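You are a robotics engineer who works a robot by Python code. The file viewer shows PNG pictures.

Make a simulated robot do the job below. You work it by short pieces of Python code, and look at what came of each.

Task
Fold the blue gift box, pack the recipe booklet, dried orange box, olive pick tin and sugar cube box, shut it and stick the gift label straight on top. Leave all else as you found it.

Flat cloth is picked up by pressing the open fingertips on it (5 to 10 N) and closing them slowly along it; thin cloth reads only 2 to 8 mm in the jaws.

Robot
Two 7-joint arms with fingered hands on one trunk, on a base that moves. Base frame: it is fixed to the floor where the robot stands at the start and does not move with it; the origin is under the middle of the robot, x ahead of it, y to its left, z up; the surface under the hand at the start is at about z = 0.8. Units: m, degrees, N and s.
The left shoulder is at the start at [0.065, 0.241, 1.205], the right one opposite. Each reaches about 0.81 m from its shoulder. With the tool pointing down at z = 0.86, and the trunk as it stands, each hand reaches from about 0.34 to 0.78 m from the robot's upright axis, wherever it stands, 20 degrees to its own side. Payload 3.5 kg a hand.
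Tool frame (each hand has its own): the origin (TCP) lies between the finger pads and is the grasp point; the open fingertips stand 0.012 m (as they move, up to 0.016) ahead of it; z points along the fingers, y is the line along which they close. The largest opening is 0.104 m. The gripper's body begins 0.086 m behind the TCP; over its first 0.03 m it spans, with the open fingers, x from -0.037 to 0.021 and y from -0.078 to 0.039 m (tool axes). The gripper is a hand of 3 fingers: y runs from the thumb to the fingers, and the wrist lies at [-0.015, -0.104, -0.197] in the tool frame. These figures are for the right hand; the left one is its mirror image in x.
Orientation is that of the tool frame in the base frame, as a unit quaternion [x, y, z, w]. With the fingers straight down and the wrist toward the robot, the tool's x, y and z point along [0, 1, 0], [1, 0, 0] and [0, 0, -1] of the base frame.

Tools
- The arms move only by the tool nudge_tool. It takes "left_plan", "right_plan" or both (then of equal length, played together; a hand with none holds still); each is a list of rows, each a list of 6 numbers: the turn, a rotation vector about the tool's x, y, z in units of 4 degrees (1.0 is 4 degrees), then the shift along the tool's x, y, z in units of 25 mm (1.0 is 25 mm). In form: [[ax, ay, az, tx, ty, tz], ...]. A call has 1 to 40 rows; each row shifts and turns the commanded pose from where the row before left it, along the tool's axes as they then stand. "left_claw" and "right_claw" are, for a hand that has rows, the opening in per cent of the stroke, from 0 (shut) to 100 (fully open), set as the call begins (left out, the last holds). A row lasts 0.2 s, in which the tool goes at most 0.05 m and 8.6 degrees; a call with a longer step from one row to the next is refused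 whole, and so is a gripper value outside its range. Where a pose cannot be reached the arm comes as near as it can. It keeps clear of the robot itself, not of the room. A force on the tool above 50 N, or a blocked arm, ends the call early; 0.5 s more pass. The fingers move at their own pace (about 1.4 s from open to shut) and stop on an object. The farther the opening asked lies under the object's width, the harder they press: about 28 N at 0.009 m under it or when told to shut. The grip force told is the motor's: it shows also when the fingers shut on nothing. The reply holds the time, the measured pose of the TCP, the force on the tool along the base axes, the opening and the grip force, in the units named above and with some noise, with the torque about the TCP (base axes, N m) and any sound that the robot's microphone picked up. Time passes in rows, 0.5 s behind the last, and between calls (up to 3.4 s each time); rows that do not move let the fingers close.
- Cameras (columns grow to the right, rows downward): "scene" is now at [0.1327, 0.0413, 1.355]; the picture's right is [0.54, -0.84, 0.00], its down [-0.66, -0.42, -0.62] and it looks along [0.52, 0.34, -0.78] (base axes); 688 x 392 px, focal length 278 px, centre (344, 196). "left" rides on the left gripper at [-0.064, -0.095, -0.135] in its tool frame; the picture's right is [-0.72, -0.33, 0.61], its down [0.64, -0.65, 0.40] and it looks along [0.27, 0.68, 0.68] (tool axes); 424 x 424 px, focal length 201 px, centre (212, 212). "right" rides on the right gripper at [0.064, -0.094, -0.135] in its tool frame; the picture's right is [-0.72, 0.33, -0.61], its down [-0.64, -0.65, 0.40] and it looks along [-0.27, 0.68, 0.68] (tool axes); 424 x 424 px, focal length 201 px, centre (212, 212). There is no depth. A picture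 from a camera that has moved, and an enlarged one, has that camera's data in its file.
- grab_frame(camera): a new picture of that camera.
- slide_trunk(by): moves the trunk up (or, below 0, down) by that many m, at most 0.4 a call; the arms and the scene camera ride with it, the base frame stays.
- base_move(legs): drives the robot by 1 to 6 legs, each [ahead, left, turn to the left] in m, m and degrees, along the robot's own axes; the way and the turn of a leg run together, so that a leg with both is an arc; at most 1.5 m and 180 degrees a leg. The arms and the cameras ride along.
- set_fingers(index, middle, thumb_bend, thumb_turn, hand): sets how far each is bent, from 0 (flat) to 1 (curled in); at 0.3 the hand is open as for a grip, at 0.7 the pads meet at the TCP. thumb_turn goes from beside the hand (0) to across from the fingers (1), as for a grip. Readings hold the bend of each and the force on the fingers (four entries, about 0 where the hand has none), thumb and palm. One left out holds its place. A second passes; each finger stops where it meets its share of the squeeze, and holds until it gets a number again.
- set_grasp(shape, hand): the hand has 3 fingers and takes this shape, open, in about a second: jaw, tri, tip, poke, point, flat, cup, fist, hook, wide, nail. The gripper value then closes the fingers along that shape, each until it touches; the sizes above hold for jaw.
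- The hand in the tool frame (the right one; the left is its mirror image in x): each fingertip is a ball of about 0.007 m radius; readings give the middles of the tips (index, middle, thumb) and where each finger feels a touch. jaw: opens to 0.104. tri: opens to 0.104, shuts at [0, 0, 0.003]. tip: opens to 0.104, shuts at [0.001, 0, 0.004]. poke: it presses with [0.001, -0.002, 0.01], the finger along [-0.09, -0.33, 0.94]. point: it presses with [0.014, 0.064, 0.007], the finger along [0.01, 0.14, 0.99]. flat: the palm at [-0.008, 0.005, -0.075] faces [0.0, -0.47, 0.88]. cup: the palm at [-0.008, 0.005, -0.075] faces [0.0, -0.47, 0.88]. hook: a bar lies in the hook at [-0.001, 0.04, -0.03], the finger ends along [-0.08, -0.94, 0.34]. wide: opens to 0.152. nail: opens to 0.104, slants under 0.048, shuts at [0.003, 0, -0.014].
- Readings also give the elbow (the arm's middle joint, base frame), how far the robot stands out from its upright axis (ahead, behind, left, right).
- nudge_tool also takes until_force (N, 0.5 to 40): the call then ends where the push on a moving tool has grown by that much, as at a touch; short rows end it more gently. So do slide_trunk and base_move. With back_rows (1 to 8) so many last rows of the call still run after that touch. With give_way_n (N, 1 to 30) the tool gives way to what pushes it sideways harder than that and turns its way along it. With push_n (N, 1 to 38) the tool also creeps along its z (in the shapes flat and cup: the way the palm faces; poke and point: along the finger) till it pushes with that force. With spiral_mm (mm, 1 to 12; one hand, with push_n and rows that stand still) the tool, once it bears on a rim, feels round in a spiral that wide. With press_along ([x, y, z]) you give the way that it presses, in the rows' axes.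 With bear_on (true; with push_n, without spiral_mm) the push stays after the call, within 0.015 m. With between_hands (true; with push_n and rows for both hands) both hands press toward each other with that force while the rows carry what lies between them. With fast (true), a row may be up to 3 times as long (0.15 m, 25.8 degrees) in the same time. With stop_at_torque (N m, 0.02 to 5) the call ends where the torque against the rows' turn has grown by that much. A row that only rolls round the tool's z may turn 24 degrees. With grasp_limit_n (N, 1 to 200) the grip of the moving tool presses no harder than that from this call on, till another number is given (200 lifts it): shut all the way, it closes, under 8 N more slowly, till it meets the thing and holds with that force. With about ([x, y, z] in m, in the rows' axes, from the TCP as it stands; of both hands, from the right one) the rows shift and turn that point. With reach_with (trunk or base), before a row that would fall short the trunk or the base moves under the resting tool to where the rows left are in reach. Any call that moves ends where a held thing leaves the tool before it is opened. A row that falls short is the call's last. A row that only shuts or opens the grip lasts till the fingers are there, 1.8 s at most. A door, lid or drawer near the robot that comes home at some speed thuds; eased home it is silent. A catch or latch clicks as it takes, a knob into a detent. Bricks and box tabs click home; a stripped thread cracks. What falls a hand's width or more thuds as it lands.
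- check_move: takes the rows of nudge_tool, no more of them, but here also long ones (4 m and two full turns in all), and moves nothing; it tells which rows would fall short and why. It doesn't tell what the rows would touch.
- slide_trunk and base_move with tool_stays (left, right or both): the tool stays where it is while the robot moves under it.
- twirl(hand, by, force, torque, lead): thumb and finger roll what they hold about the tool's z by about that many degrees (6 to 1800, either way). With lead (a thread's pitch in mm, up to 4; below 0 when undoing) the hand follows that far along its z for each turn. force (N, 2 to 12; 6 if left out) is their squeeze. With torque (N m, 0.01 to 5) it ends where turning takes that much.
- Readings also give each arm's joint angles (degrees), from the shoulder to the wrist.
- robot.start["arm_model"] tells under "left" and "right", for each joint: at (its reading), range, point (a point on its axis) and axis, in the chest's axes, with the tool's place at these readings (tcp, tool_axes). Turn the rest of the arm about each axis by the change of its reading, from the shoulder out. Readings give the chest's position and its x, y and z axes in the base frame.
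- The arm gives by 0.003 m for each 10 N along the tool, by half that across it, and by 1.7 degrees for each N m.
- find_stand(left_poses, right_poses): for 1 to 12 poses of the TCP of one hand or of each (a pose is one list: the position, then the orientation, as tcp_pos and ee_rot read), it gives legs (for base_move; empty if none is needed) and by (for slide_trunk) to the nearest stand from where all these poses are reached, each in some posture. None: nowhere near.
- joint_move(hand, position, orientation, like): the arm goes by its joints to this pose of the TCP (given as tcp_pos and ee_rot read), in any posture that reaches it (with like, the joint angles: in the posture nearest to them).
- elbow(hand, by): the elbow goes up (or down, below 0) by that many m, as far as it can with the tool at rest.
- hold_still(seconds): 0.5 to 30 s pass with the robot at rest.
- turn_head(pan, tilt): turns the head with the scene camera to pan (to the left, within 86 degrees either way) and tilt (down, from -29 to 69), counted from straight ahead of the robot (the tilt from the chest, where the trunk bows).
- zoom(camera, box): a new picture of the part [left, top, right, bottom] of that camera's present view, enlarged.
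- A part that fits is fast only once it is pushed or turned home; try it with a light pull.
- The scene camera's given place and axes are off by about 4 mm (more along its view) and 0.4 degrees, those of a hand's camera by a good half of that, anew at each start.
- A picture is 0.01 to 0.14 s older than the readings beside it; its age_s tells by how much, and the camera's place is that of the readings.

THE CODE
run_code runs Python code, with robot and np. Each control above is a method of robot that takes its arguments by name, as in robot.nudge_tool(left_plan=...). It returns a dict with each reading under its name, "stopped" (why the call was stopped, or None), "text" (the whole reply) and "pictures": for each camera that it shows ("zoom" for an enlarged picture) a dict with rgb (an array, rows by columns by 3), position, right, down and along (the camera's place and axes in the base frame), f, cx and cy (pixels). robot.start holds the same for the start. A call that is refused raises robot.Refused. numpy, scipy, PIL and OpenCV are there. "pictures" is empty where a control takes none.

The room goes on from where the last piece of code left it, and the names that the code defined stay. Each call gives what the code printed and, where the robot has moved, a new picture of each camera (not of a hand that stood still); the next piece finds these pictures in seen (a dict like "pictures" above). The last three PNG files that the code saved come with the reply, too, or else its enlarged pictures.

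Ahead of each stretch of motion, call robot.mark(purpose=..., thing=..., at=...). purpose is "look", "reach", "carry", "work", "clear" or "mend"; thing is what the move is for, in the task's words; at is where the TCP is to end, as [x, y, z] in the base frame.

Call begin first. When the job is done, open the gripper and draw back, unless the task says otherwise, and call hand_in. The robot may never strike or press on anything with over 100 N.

Request:
begin()

```text
The code runs in /workdir/runs/start0.
time_s: 0.0
left_tcp_pos: [0.3167, 0.4087, 0.9966]
left_ee_rot: [0.707, 0.707, 0.0, 0.0]
left_ft_force: [-0.1, -0.3, 0.5]
left_torque: [-0.04, 0.03, 0.01]
left_gripper_width: 0.1036
left_gripper_force: 0.0
left_shape: jaw
left_bend: [0.3, 0.3, 0.3, 0.97]
left_finger forces: [0.0, 0.0, 0.1, 0.0, 0.0, 0.1]
left_fingertips: [[-0.0052, 0.0582, 0.0034], [0.0111, 0.0589, 0.0047], [0.0002, -0.0587, 0.0019]]
left_joint angles: [-23.3, 48.3, 52.2, 143.8, 64.9, -90.2, 17.0]
left_elbow: [-0.0125, 0.4793, 1.0387]
right_tcp_pos: [0.4989, -0.0008, 1.0234]
right_ee_rot: [0.707, 0.707, 0.0, 0.0]
right_ft_force: [0.2, -1.1, 0.3]
right_torque: [0.01, 0.0, -0.01]
right_gripper_width: 0.1037
right_gripper_force: 0.1
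right_shape: jaw
right_bend: [0.3, 0.3, 0.3, 0.97]
right_finger forces: [0.0, 0.0, 0.0, 0.1, 0.0, 0.0]
right_fingertips: [[0.006, 0.058, 0.0026], [-0.0112, 0.0593, 0.0036], [0.0003, -0.0588, 0.0024]]
right_joint angles: [84.2, 13.3, -72.9, 105.0, -137.1, 102.3, -101.4]
right_elbow: [0.3588, -0.2854, 1.1458]
trunk travel left (down, up): [-0.302, 0.452]
robot x, y, heading: [0.0012, 0.0005, -0.1]
stands out: [0.575, 0.24, 0.552, 0.341]
chest position: [0.0451, 0.0002, 1.2077]
chest axes: [[0.992, 0.0, -0.1259], [0.0, 1.0, 0.0], [0.1259, 0.0, 0.992]]
head pan, tilt: [32.7, 51.4]
at 0 s; pictures: scene, right, left
```

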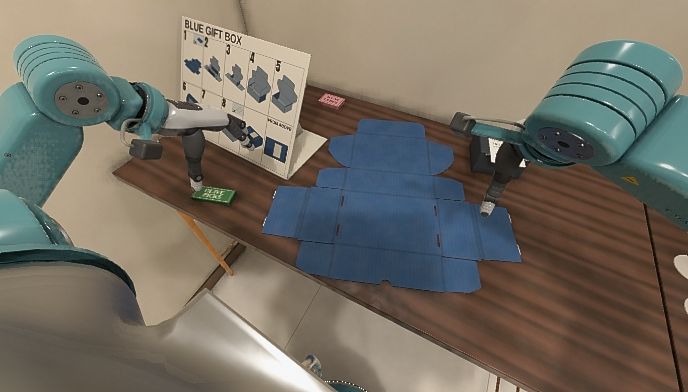

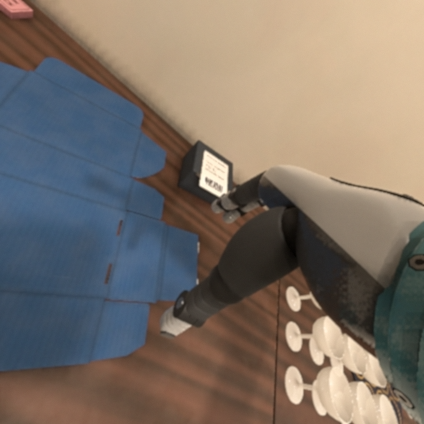

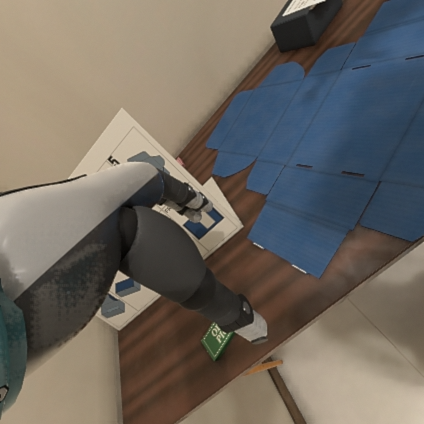

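```python
from PIL import Image
import json
print(robot.start.keys())
print(robot.start['arm_model'])
def save(p,name,scale=1):
    im=Image.fromarray(p['rgb'].astype(np.uint8))
    if scale!=1: im=im.resize((int(im.width*scale),int(im.height*scale)),Image.LANCZOS)
    im.save(name)
z=robot.zoom(camera='scene',box=[170,10,330,190])
zp=z['pictures']['zoom']; print({k:(v if k!='rgb' else v.shape) for k,v in zp.items()})
save(zp,'a.png')
z2=robot.zoom(camera='scene',box=[250,100,540,310])
save(z2['pictures']['zoom'],'b.png')
print(z['text'])
```

```text
dict_keys(['stopped', 'text', 'time_s', 'left_tcp_pos', 'left_ee_rot', 'left_ft_force', 'left_torque', 'left_gripper_width', 'left_gripper_force', 'left_shape', 'left_bend', 'left_finger forces', 'left_fingertips', 'left_joint angles', 'left_elbow', 'right_tcp_pos', 'right_ee_rot', 'right_ft_force', 'right_torque', 'right_gripper_width', 'right_gripper_force', 'right_shape', 'right_bend', 'right_finger forces', 'right_fingertips', 'right_joint angles', 'right_elbow', 'trunk travel left (down, up)', 'robot x, y, heading', 'stands out', 'chest position', 'chest axes', 'head pan, tilt', 'pictures', 'arm_model'])
{'left': {'at': [-23.31, 48.31, 52.23, 143.81, 64.88, -90.23, 17.0], 'range': [[-66.0, 170.0], [-23.0, 147.0], [-147.0, 147.0], [2.0, 144.0], [-164.0, 164.0], [-115.0, 115.0], [-172.0, 172.0]], 'point': [[0.02, 0.1735, 0.0], [0.02, 0.2405, 0.0], [-0.0038, 0.3081, -0.0553], [-0.0365, 0.4809, -0.1756], [0.0383, 0.4797, -0.1193], [0.1675, 0.4243, 0.0075], [0.2058, 0.4243, -0.0319]], 'axis': [[0.0, -1.0, 0.0], [0.9184, 0.0, -0.3957], [0.2632, -0.7468, 0.6108], [0.5449, -0.4074, -0.7329], [-0.6825, 0.2923, -0.6699], [-0.2098, -0.9563, -0.2036], [-0.6974, 0.0004, 0.7167]], 'slides': [False, False, False, False, False, False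, False], 'tcp': [0.2959, 0.4091, -0.1751], 'tool_axes': [[0.0003, 1.0, -0.0003], [0.9921, -0.0002, 0.1256], [0.1256, -0.0004, -0.9921]]}, 'right': {'at': [84.18, 13.29, -72.87, 104.97, -137.06, 102.29, -101.38], 'range': [[-66.0, 170.0], [-23.0, 147.0], [-147.0, 147.0], [2.0, 144.0], [-164.0, 164.0], [-115.0, 115.0], [-172.0, 172.0]], 'point': [[0.02, -0.1735, 0.0], [0.02, -0.2405, 0.0], [0.1076, -0.2613, -0.0089], [0.3192, -0.2831, -0.022], [0.347, -0.1973, 0.0029], [0.345, -0.0159, 0.0572], [0.3834, -0.0159, 0.0178]], 'axis': [[0.0, -1.0, 0.0], [-0.1014, 0.0, -0.9948], [0.9682, -0.2298, -0.0987], [0.0295, -0.2867, 0.9576], [-0.0102, 0.9579, 0.2871], [-0.7025, 0.1974, -0.6838], [0.6975, -0.0001, -0.7166]], 'slides': [False, False, False, False, False, False, False], 'tcp': [0.4735, -0.0008, -0.1253], 'tool_axes': [[0.0001, 1.0, 0.0001], [0.9921, -0.0002, 0.1258], [0.1258, 0.0, -0.9921]]}}
{'position': array([0.1327, 0.0413, 1.355 ]), 'right': array([ 0.5407, -0.8412,  0.    ]), 'down': array([-0.6577, -0.4228, -0.6235]), 'along': array([ 0.5245,  0.3371, -0.7818]), 'f': 604.3, 'cx': 548.7, 'cy': 405.1, 'age_s': 0.031, 'rgb': (392, 688, 3)}
2.18 times; it has an f, cx and cy of its own
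at 0 s; pictures: a.png, b.png
```

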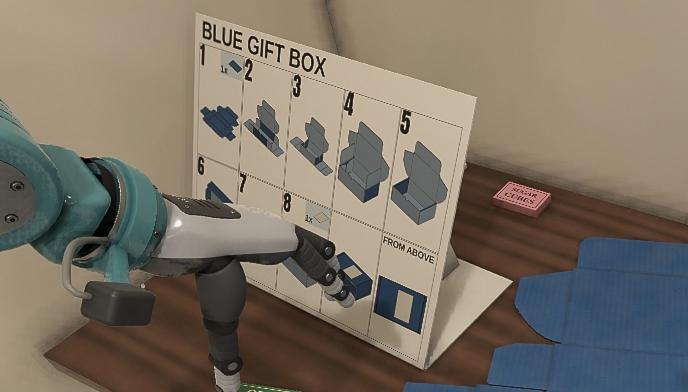

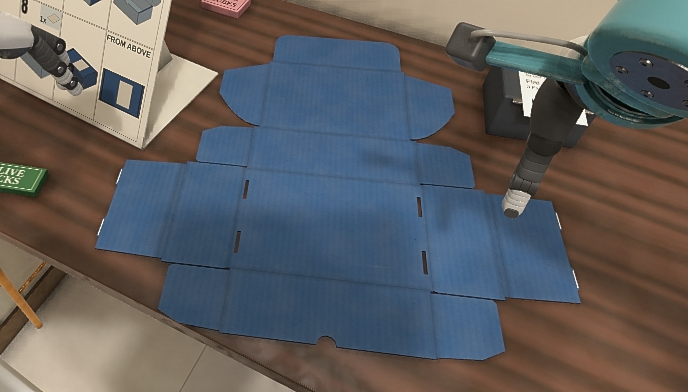

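```python
def zs(cam,box,name=None,scale=1):
    z=robot.zoom(camera=cam,box=box)['pictures']['zoom']
    if name: save(z,name,scale)
    return z
za=zs('scene',[178,25,263,100],'a.png',2)
zb=zs('scene',[235,55,320,125],'b.png',2)
zc=zs('scene',[215,100,310,185],'c.png',2)
```

```text
at 0 s; pictures: a.png, b.png, c.png
```

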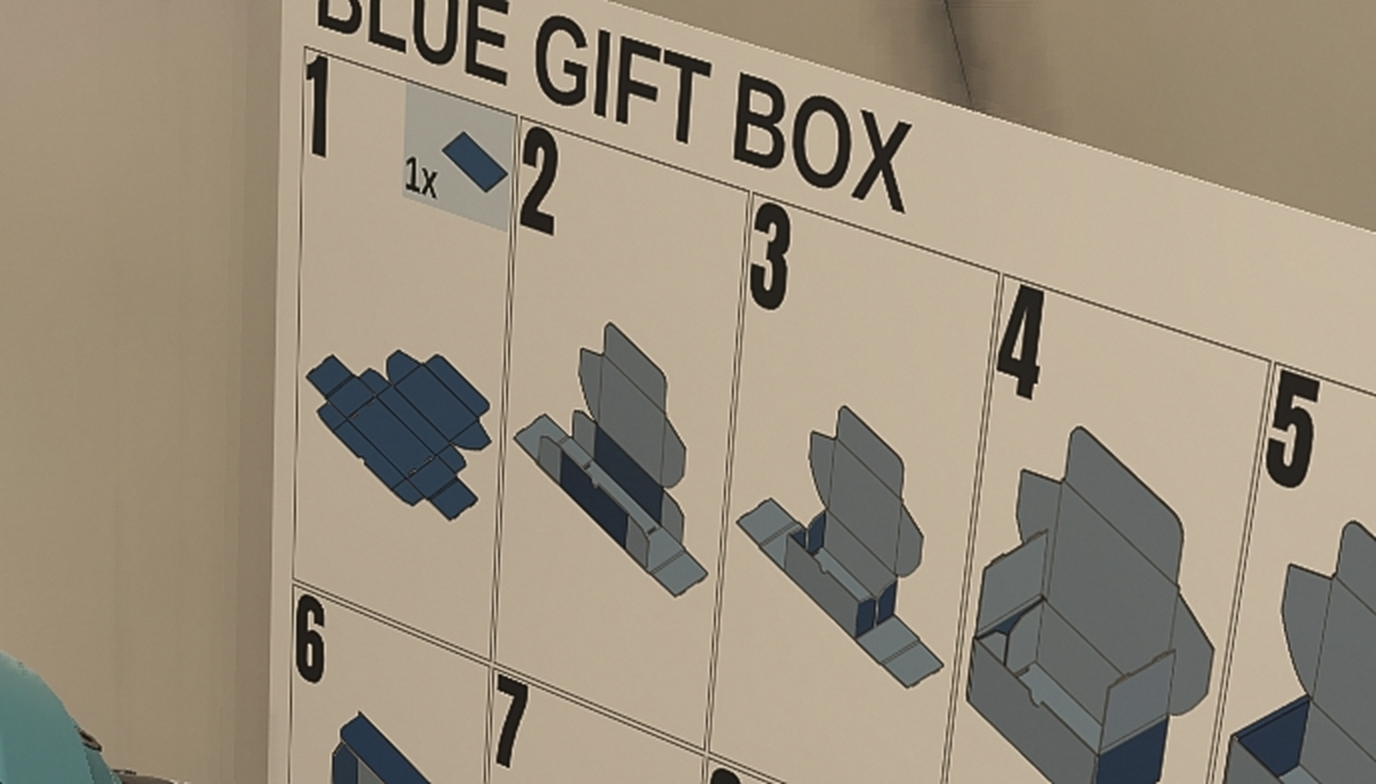

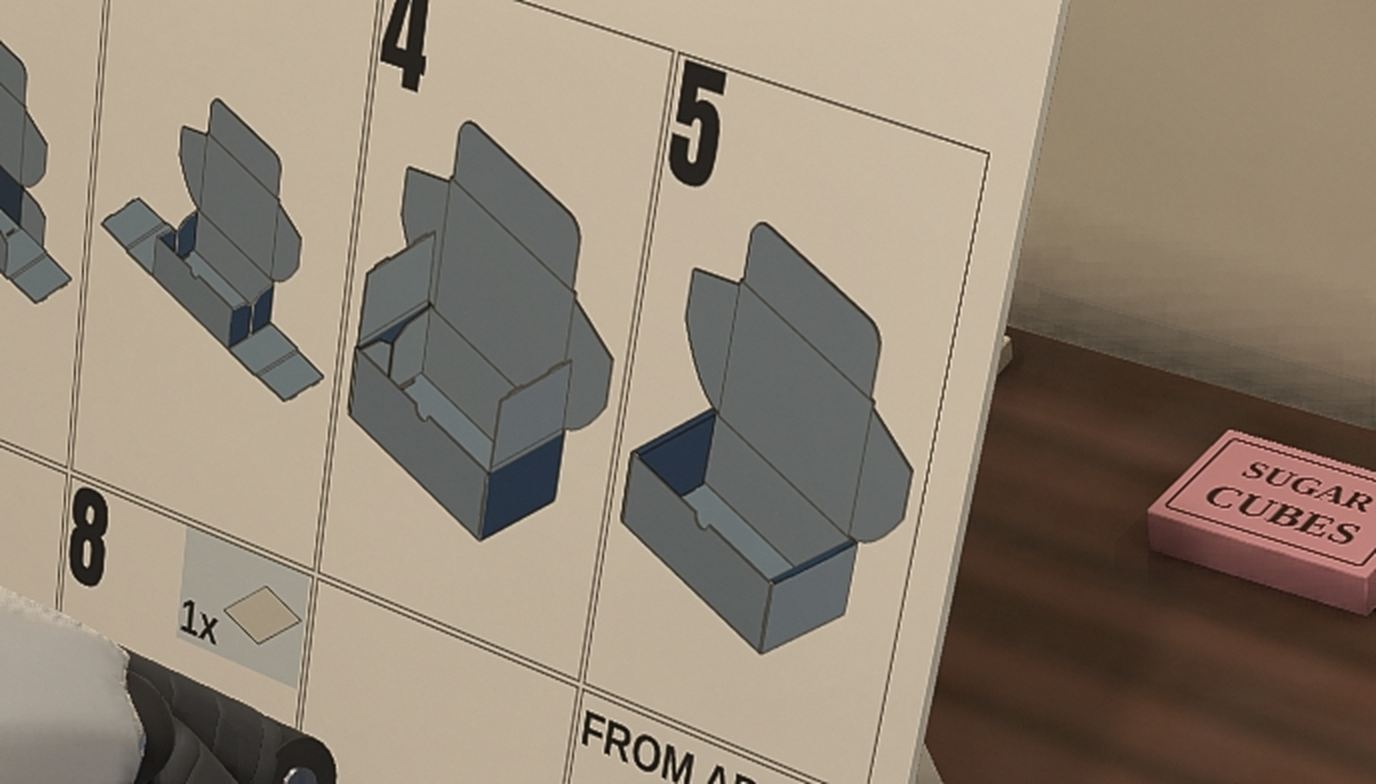

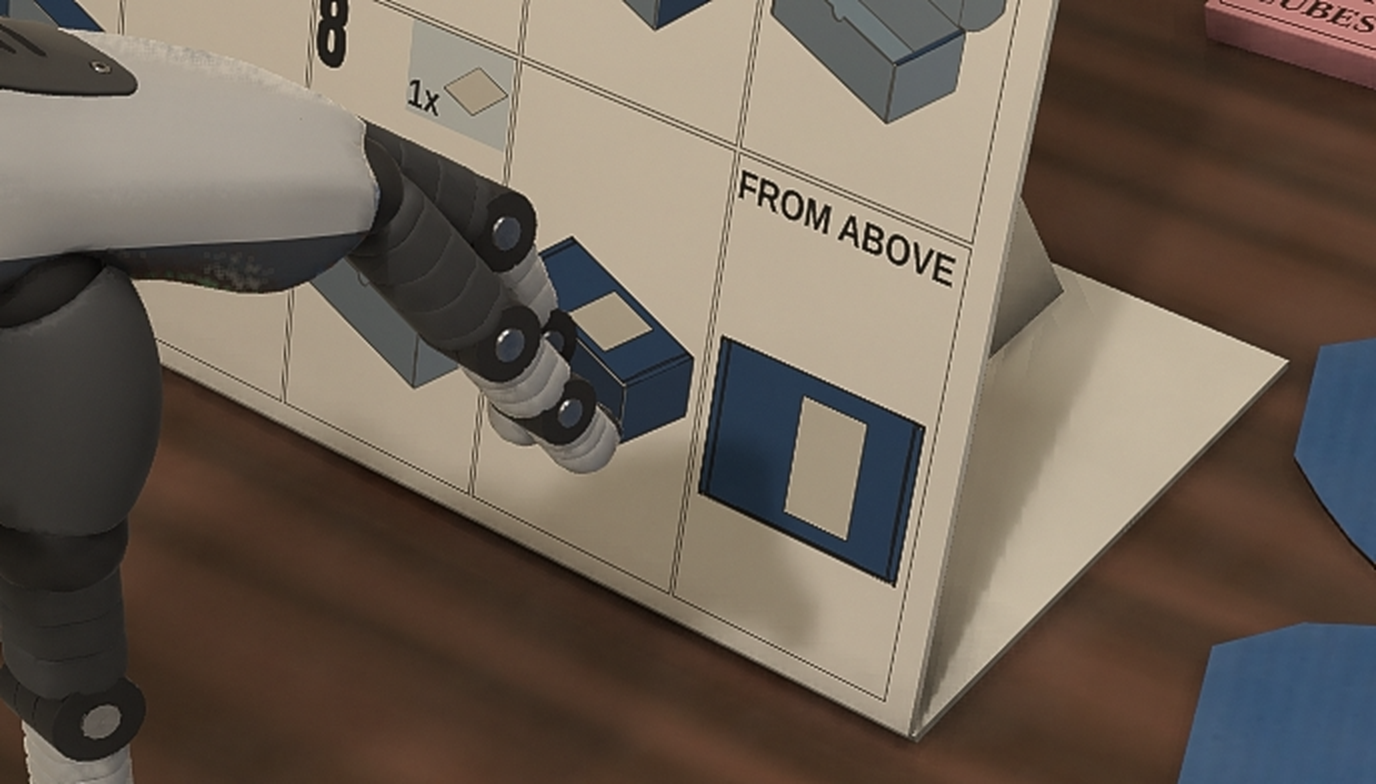

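```python
za=zs('left',[70,190,250,370],'a.png',2)
zb=zs('right',[165,125,255,215],'b.png',2)
zc=zs('scene',[450,110,560,200],'c.png',2)
```

```text
at 0 s; pictures: a.png, b.png, c.png
```

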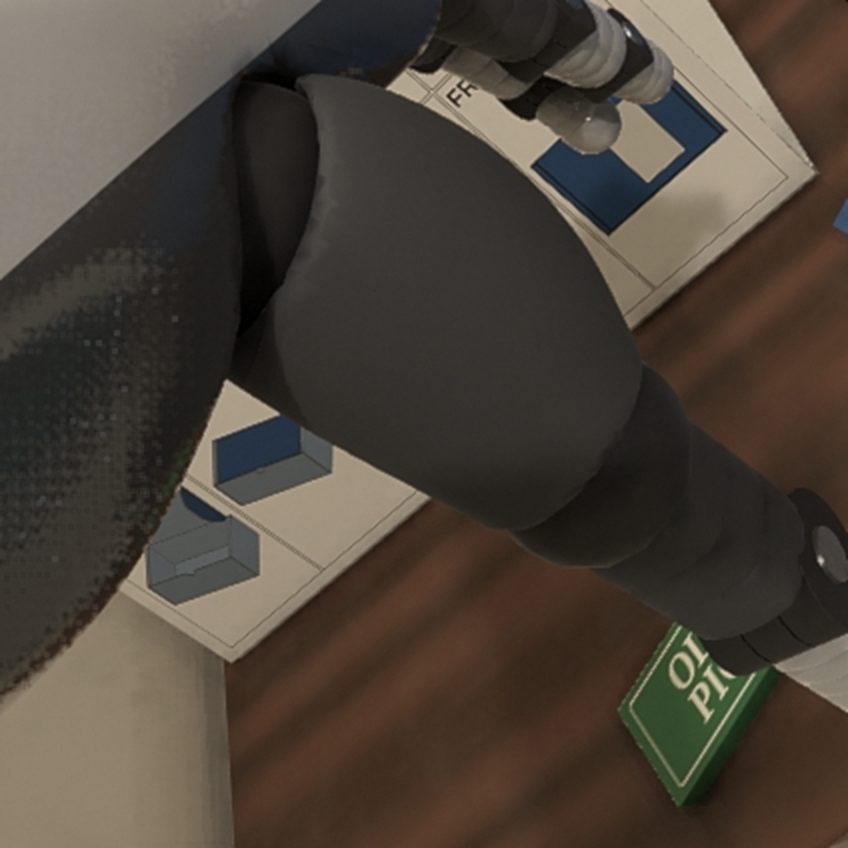

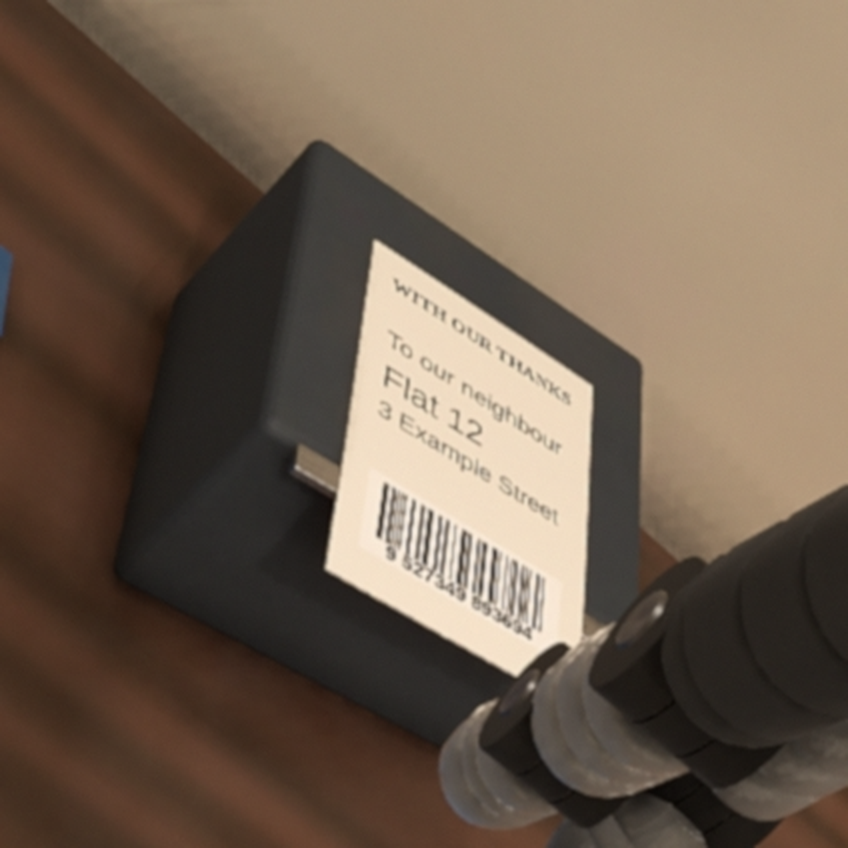

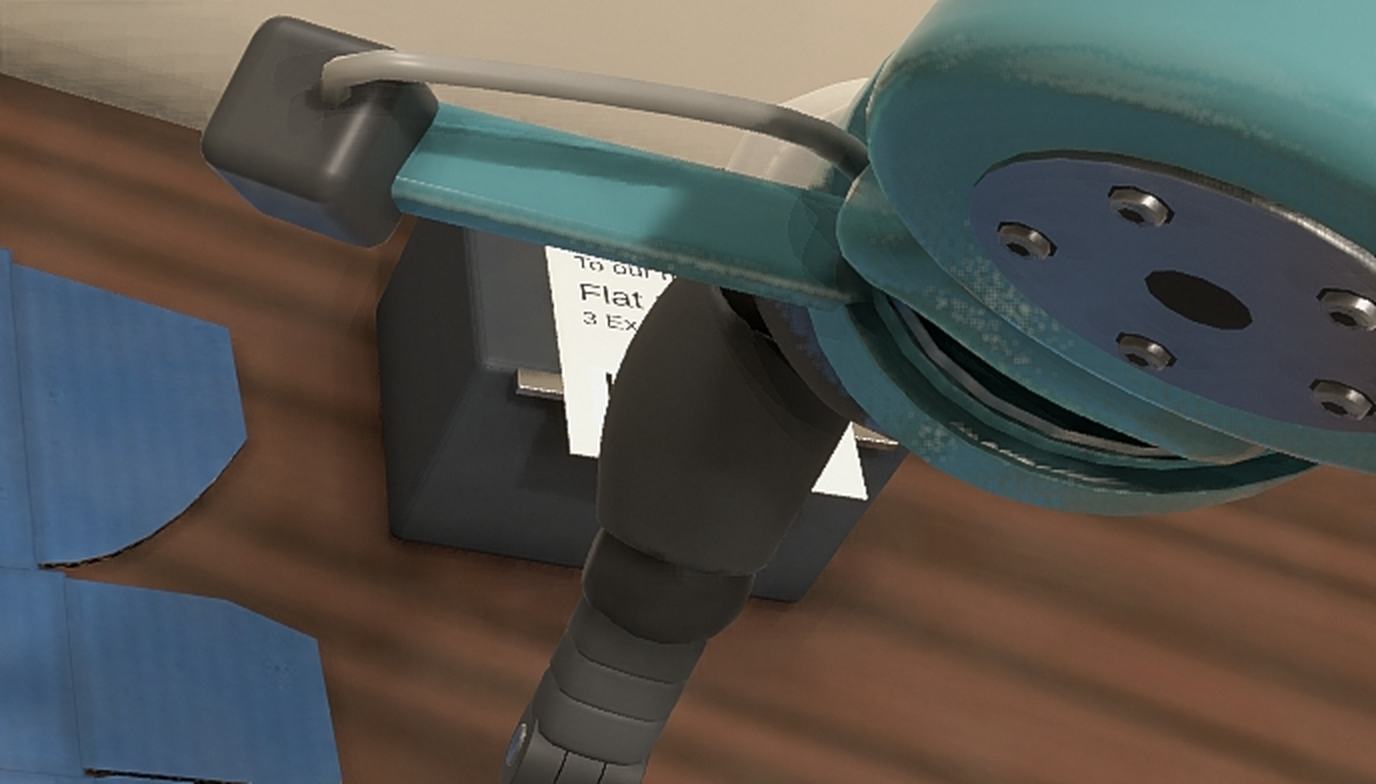

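```python
import cv2
from scipy.spatial.transform import Rotation as Rot, Slerp
def ray(p,u,v):
    d=np.array(p['along'])+np.array(p['right'])*(u-p['cx'])/p['f']+np.array(p['down'])*(v-p['cy'])/p['f']
    return np.array(p['position']),d/np.linalg.norm(d)
def onz(p,u,v,z):
    o,d=ray(p,u,v); return o+d*(z-o[2])/d[2]
def proj(p,X):
    X=np.asarray(X,float); d=X-np.array(p['position'])
    w=d@np.array(p['along'])
    return np.stack([p['cx']+p['f']*(d@np.array(p['right']))/w,p['cy']+p['f']*(d@np.array(p['down']))/w],-1)
def tri(obs):
    A=np.zeros((3,3));b=np.zeros(3)
    for p,u,v in obs:
        o,d=ray(p,u,v);M=np.eye(3)-np.outer(d,d);A+=M;b+=M@o
    X=np.linalg.solve(A,b)
    return X,[np.round(proj(p,X)-[u,v],1) for p,u,v in obs]
def topdown(p,z,xr,yr,res=0.001,grid=0.05):
    xs=np.arange(xr[1],xr[0],-res); ys=np.arange(yr[1],yr[0],-res)
    X,Y=np.meshgrid(xs,ys,indexing='ij')
    P=np.stack([X,Y,np.full_like(X,z)],-1)
    uv=proj(p,P).astype(np.float32)
    im=cv2.remap(p['rgb'].astype(np.uint8),uv[...,0],uv[...,1],cv2.INTER_CUBIC)
    im=np.ascontiguousarray(im)
    if grid:
        for x in np.arange(np.ceil(xr[0]/grid)*grid,xr[1],grid):
            r=int(round((xr[1]-x)/res)); cv2.line(im,(0,r),(8,r),(255,255,0),1); cv2.putText(im,'%.2f'%x,(10,r+4),0,0.4,(255,255,0),1)
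            for y in np.arange(np.ceil(yr[0]/grid)*grid,yr[1],grid):
                c=int(round((yr[1]-y)/res)); cv2.drawMarker(im,(c,r),(255,255,0),cv2.MARKER_CROSS,5,1)
        for y in np.arange(np.ceil(yr[0]/grid)*grid,yr[1],grid):
            c=int(round((yr[1]-y)/res)); cv2.putText(im,'%.2f'%y,(c-14,12),0,0.4,(255,255,0),1)
    return im
S0=robot.start['pictures']
zblank=z2['pictures']['zoom']
Image.fromarray(topdown(S0['scene'],0.8,(0.15,1.0),(-0.4,0.9),0.001)).save('a.png')
Image.fromarray(topdown(zblank,0.8,(0.2,0.85),(-0.15,0.6),0.0006)).save('b.png')
Image.fromarray(topdown(S0['left'],0.8,(0.2,0.85),(-0.15,0.6),0.0006)).save('c.png')
```

```text
at 0 s; pictures: a.png, b.png, c.png
```

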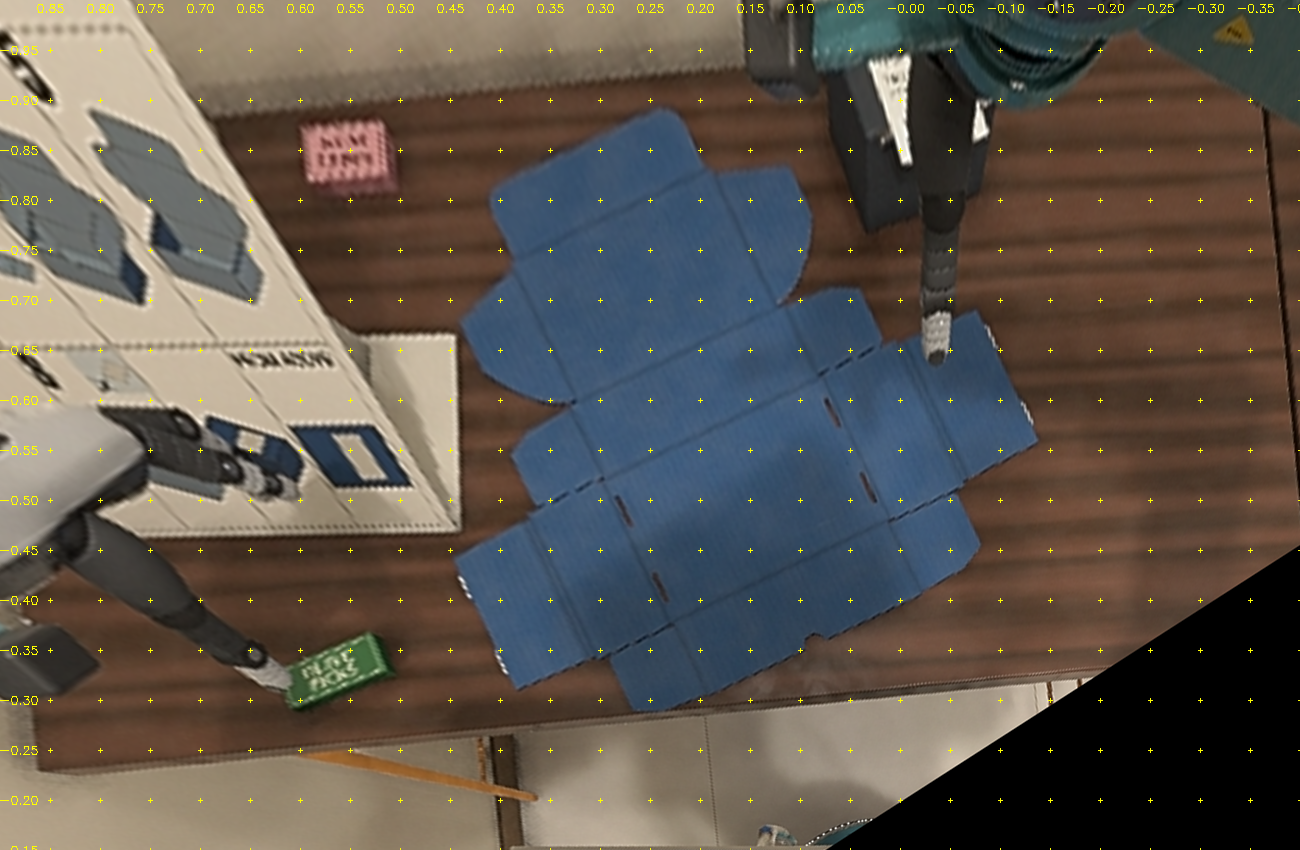

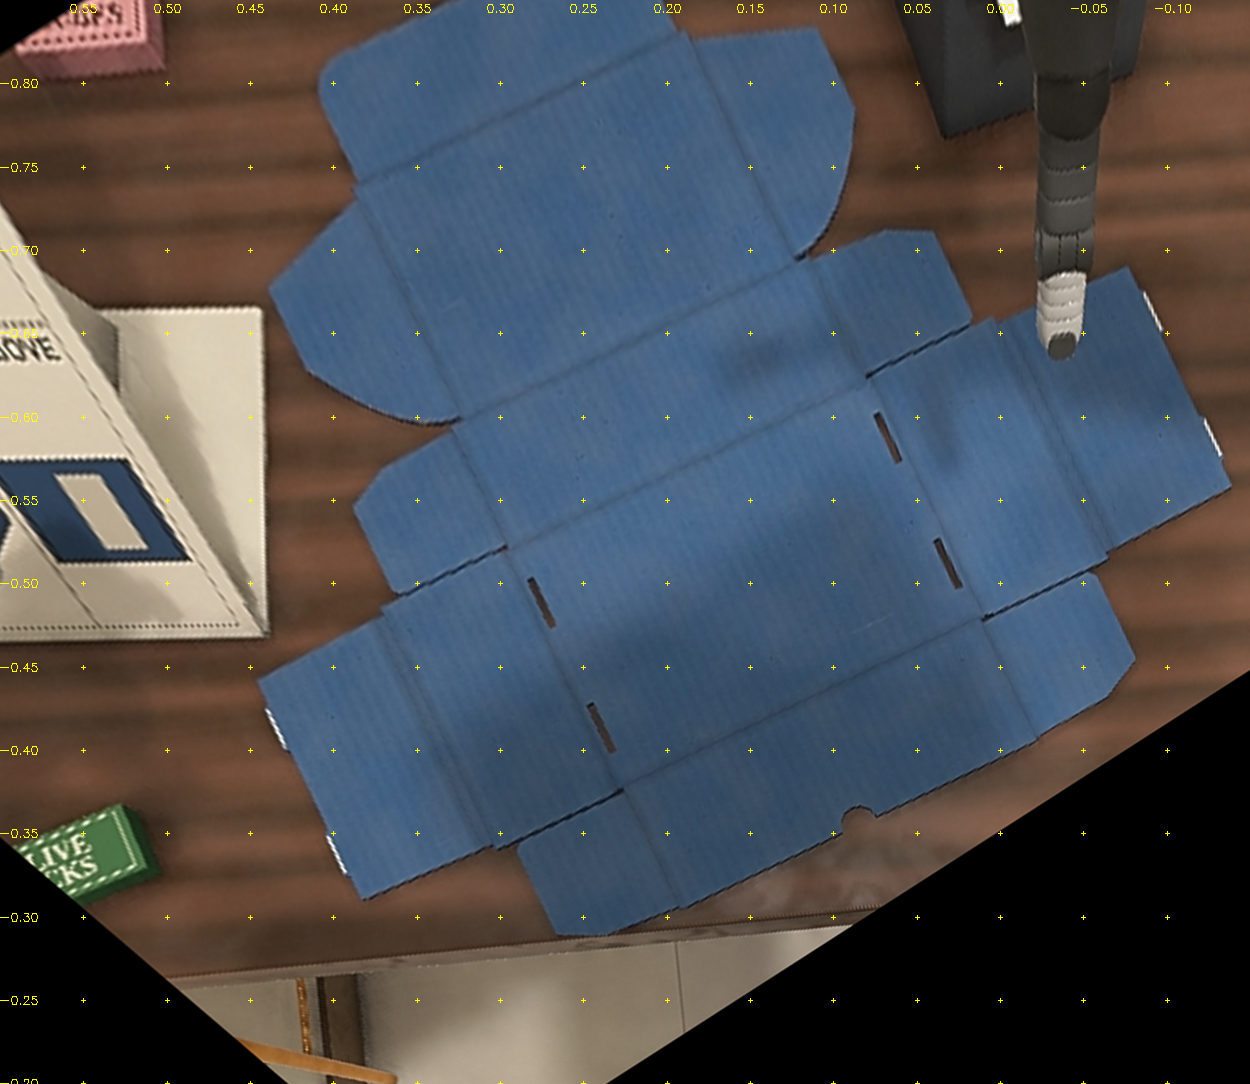

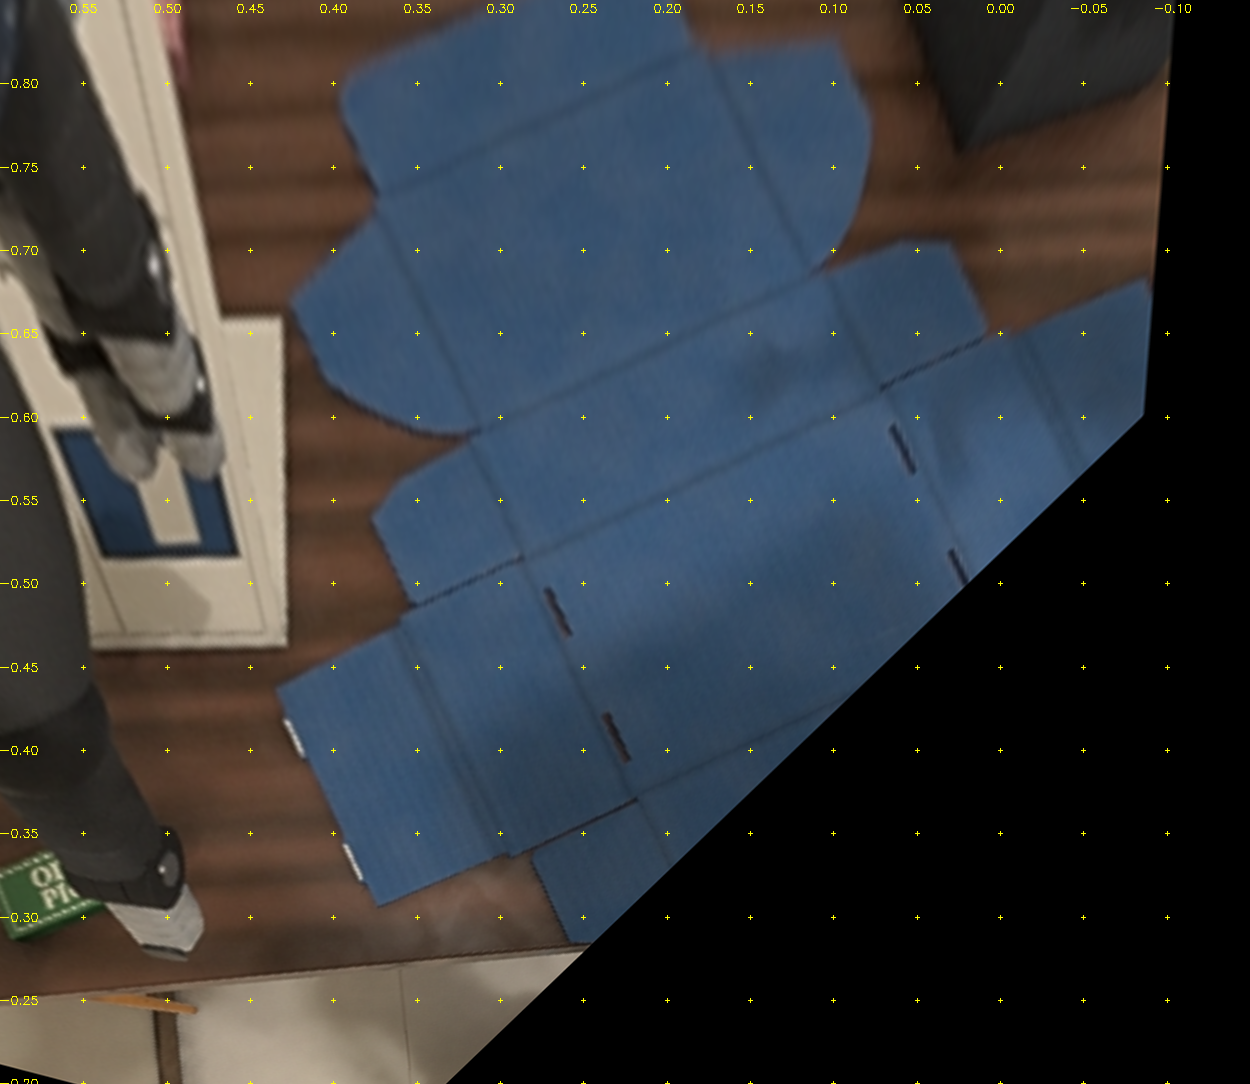

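```python
robot.mark(purpose='look',thing='recipe booklet and dried orange box',at=[0.4989,-0.0008,1.0234])
r=robot.turn_head(pan=-25,tilt=40)
print(r['text'])
```

```text
time_s: 1.7
left_tcp_pos: [0.3167, 0.4087, 0.9966]
left_ee_rot: [0.707, 0.707, 0.0, 0.0]
left_ft_force: [0.3, -1.2, 0.0]
left_torque: [-0.05, 0.01, 0.02]
left_gripper_width: 0.1036
left_gripper_force: 0.1
left_shape: jaw
left_bend: [0.3, 0.3, 0.3, 0.97]
left_finger forces: [0.0, 0.1, 0.0, 0.0, 0.1, 0.0]
left_fingertips: [[-0.0052, 0.0582, 0.0034], [0.0111, 0.0589, 0.0047], [0.0002, -0.0587, 0.0019]]
left_joint angles: [-23.3, 48.3, 52.2, 143.8, 64.9, -90.2, 17.0]
left_elbow: [-0.0125, 0.4793, 1.0387]
right_tcp_pos: [0.4989, -0.0008, 1.0234]
right_ee_rot: [0.707, 0.707, 0.0, 0.0]
right_ft_force: [-0.3, -0.4, 0.3]
right_torque: [0.0, 0.0, -0.02]
right_gripper_width: 0.1037
right_gripper_force: 0.0
right_shape: jaw
right_bend: [0.3, 0.3, 0.3, 0.97]
right_finger forces: [0.0, 0.0, 0.0, 0.0, 0.1, 0.1]
right_fingertips: [[0.006, 0.058, 0.0026], [-0.0112, 0.0593, 0.0036], [0.0003, -0.0588, 0.0024]]
right_joint angles: [84.2, 13.3, -72.9, 105.0, -137.1, 102.3, -101.4]
right_elbow: [0.3588, -0.2854, 1.1458]
trunk travel left (down, up): [-0.302, 0.452]
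robot x, y, heading: [0.0012, 0.0005, -0.1]
stands out: [0.575, 0.24, 0.552, 0.341]
chest position: [0.0451, 0.0002, 1.2077]
chest axes: [[0.992, 0.0, -0.1259], [0.0, 1.0, 0.0], [0.1259, 0.0, 0.992]]
head pan, tilt: [-25.1, 40.0]
at 2 s; pictures: scene
```

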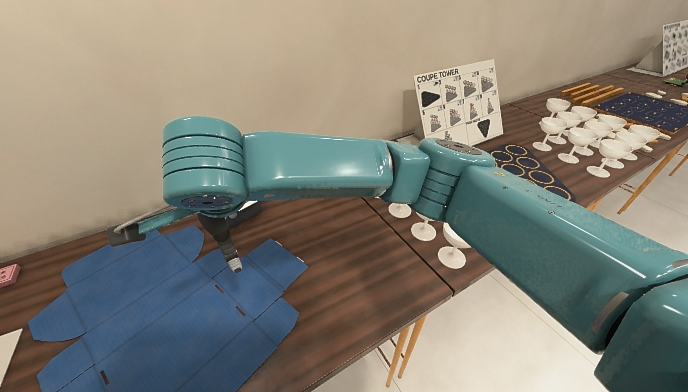

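```python
S1=r['pictures']['scene']
r=robot.turn_head(pan=32,tilt=42)
S2=r['pictures']['scene']
print(S2['position'])
za=zs('scene',[270,95,360,160],'a.png',2)
zb=zs('scene',[150,20,330,240],'b.png',2)
```

```text
Traceback (most recent call last):
  File "code6", line 2, in <module>
    S1=r['pictures']['scene']
       ~~~~~~~~~~~~~^^^^^^^^^
KeyError: 'scene'
at 2 s; pictures: none, as the robot has not moved
```

```python
S1=seen['scene']
r=robot.turn_head(pan=32,tilt=44)
S2=robot.grab_frame(camera='scene')['pictures']['scene']
print(S2['position'])
za=zs('scene',[270,95,360,160],'a.png',2)
zb=zs('scene',[150,20,330,240],'b.png',2)
```

```text
[0.1388 0.0438 1.3652]
at 3 s; pictures: scene, a.png, b.png
```

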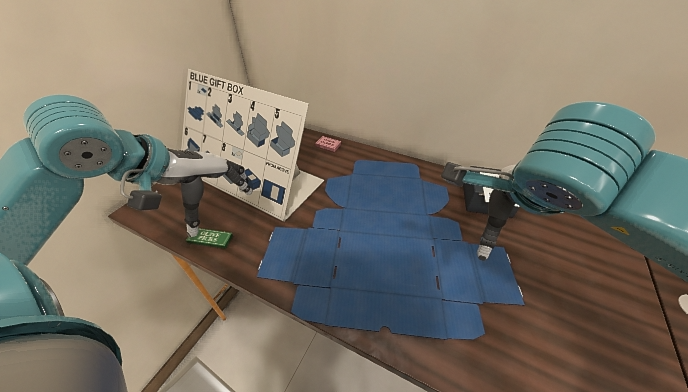

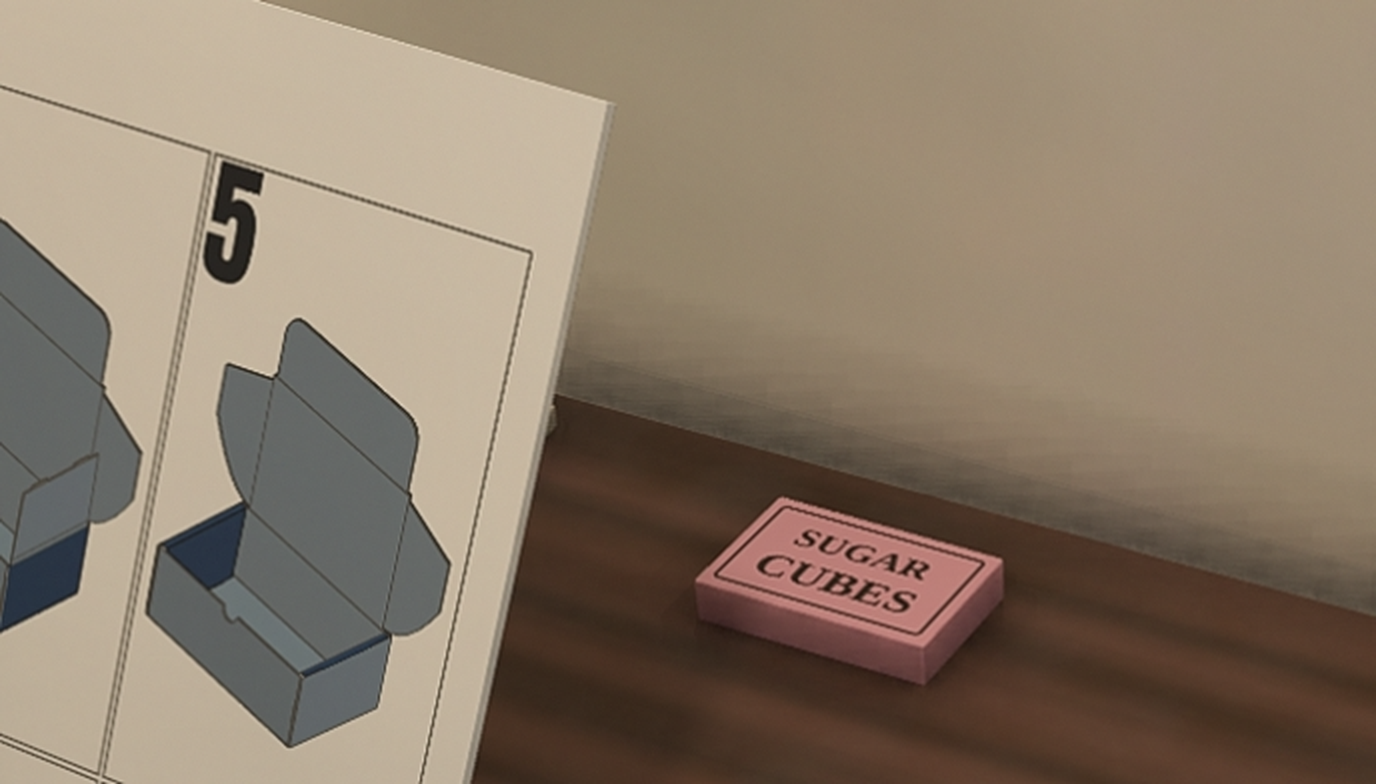

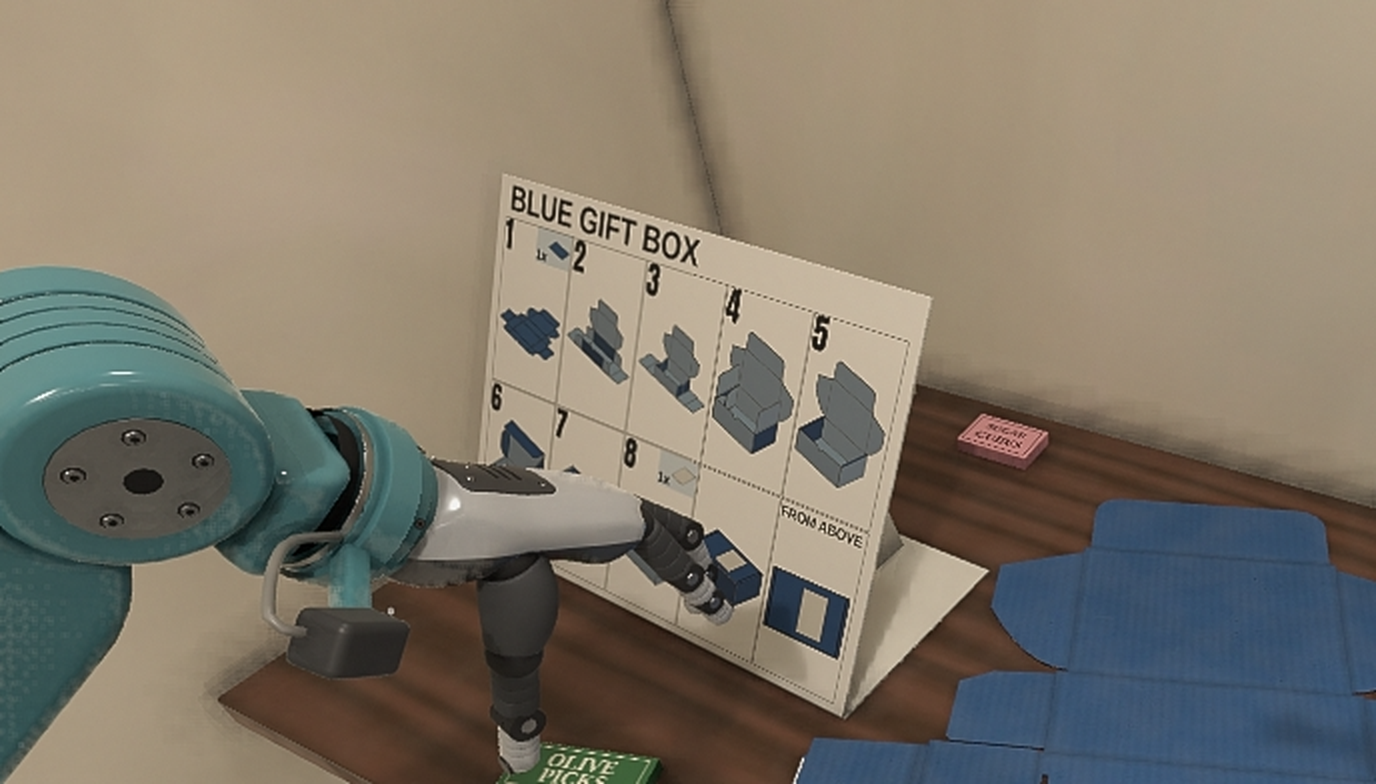

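```python
za=zs('scene',[250,220,365,335],'a.png',2)
zb=zs('scene',[420,235,535,345],'b.png',2)
zc=zs('scene',[320,150,460,240],'c.png',2)
```

```text
at 3 s; pictures: a.png, b.png, c.png
```

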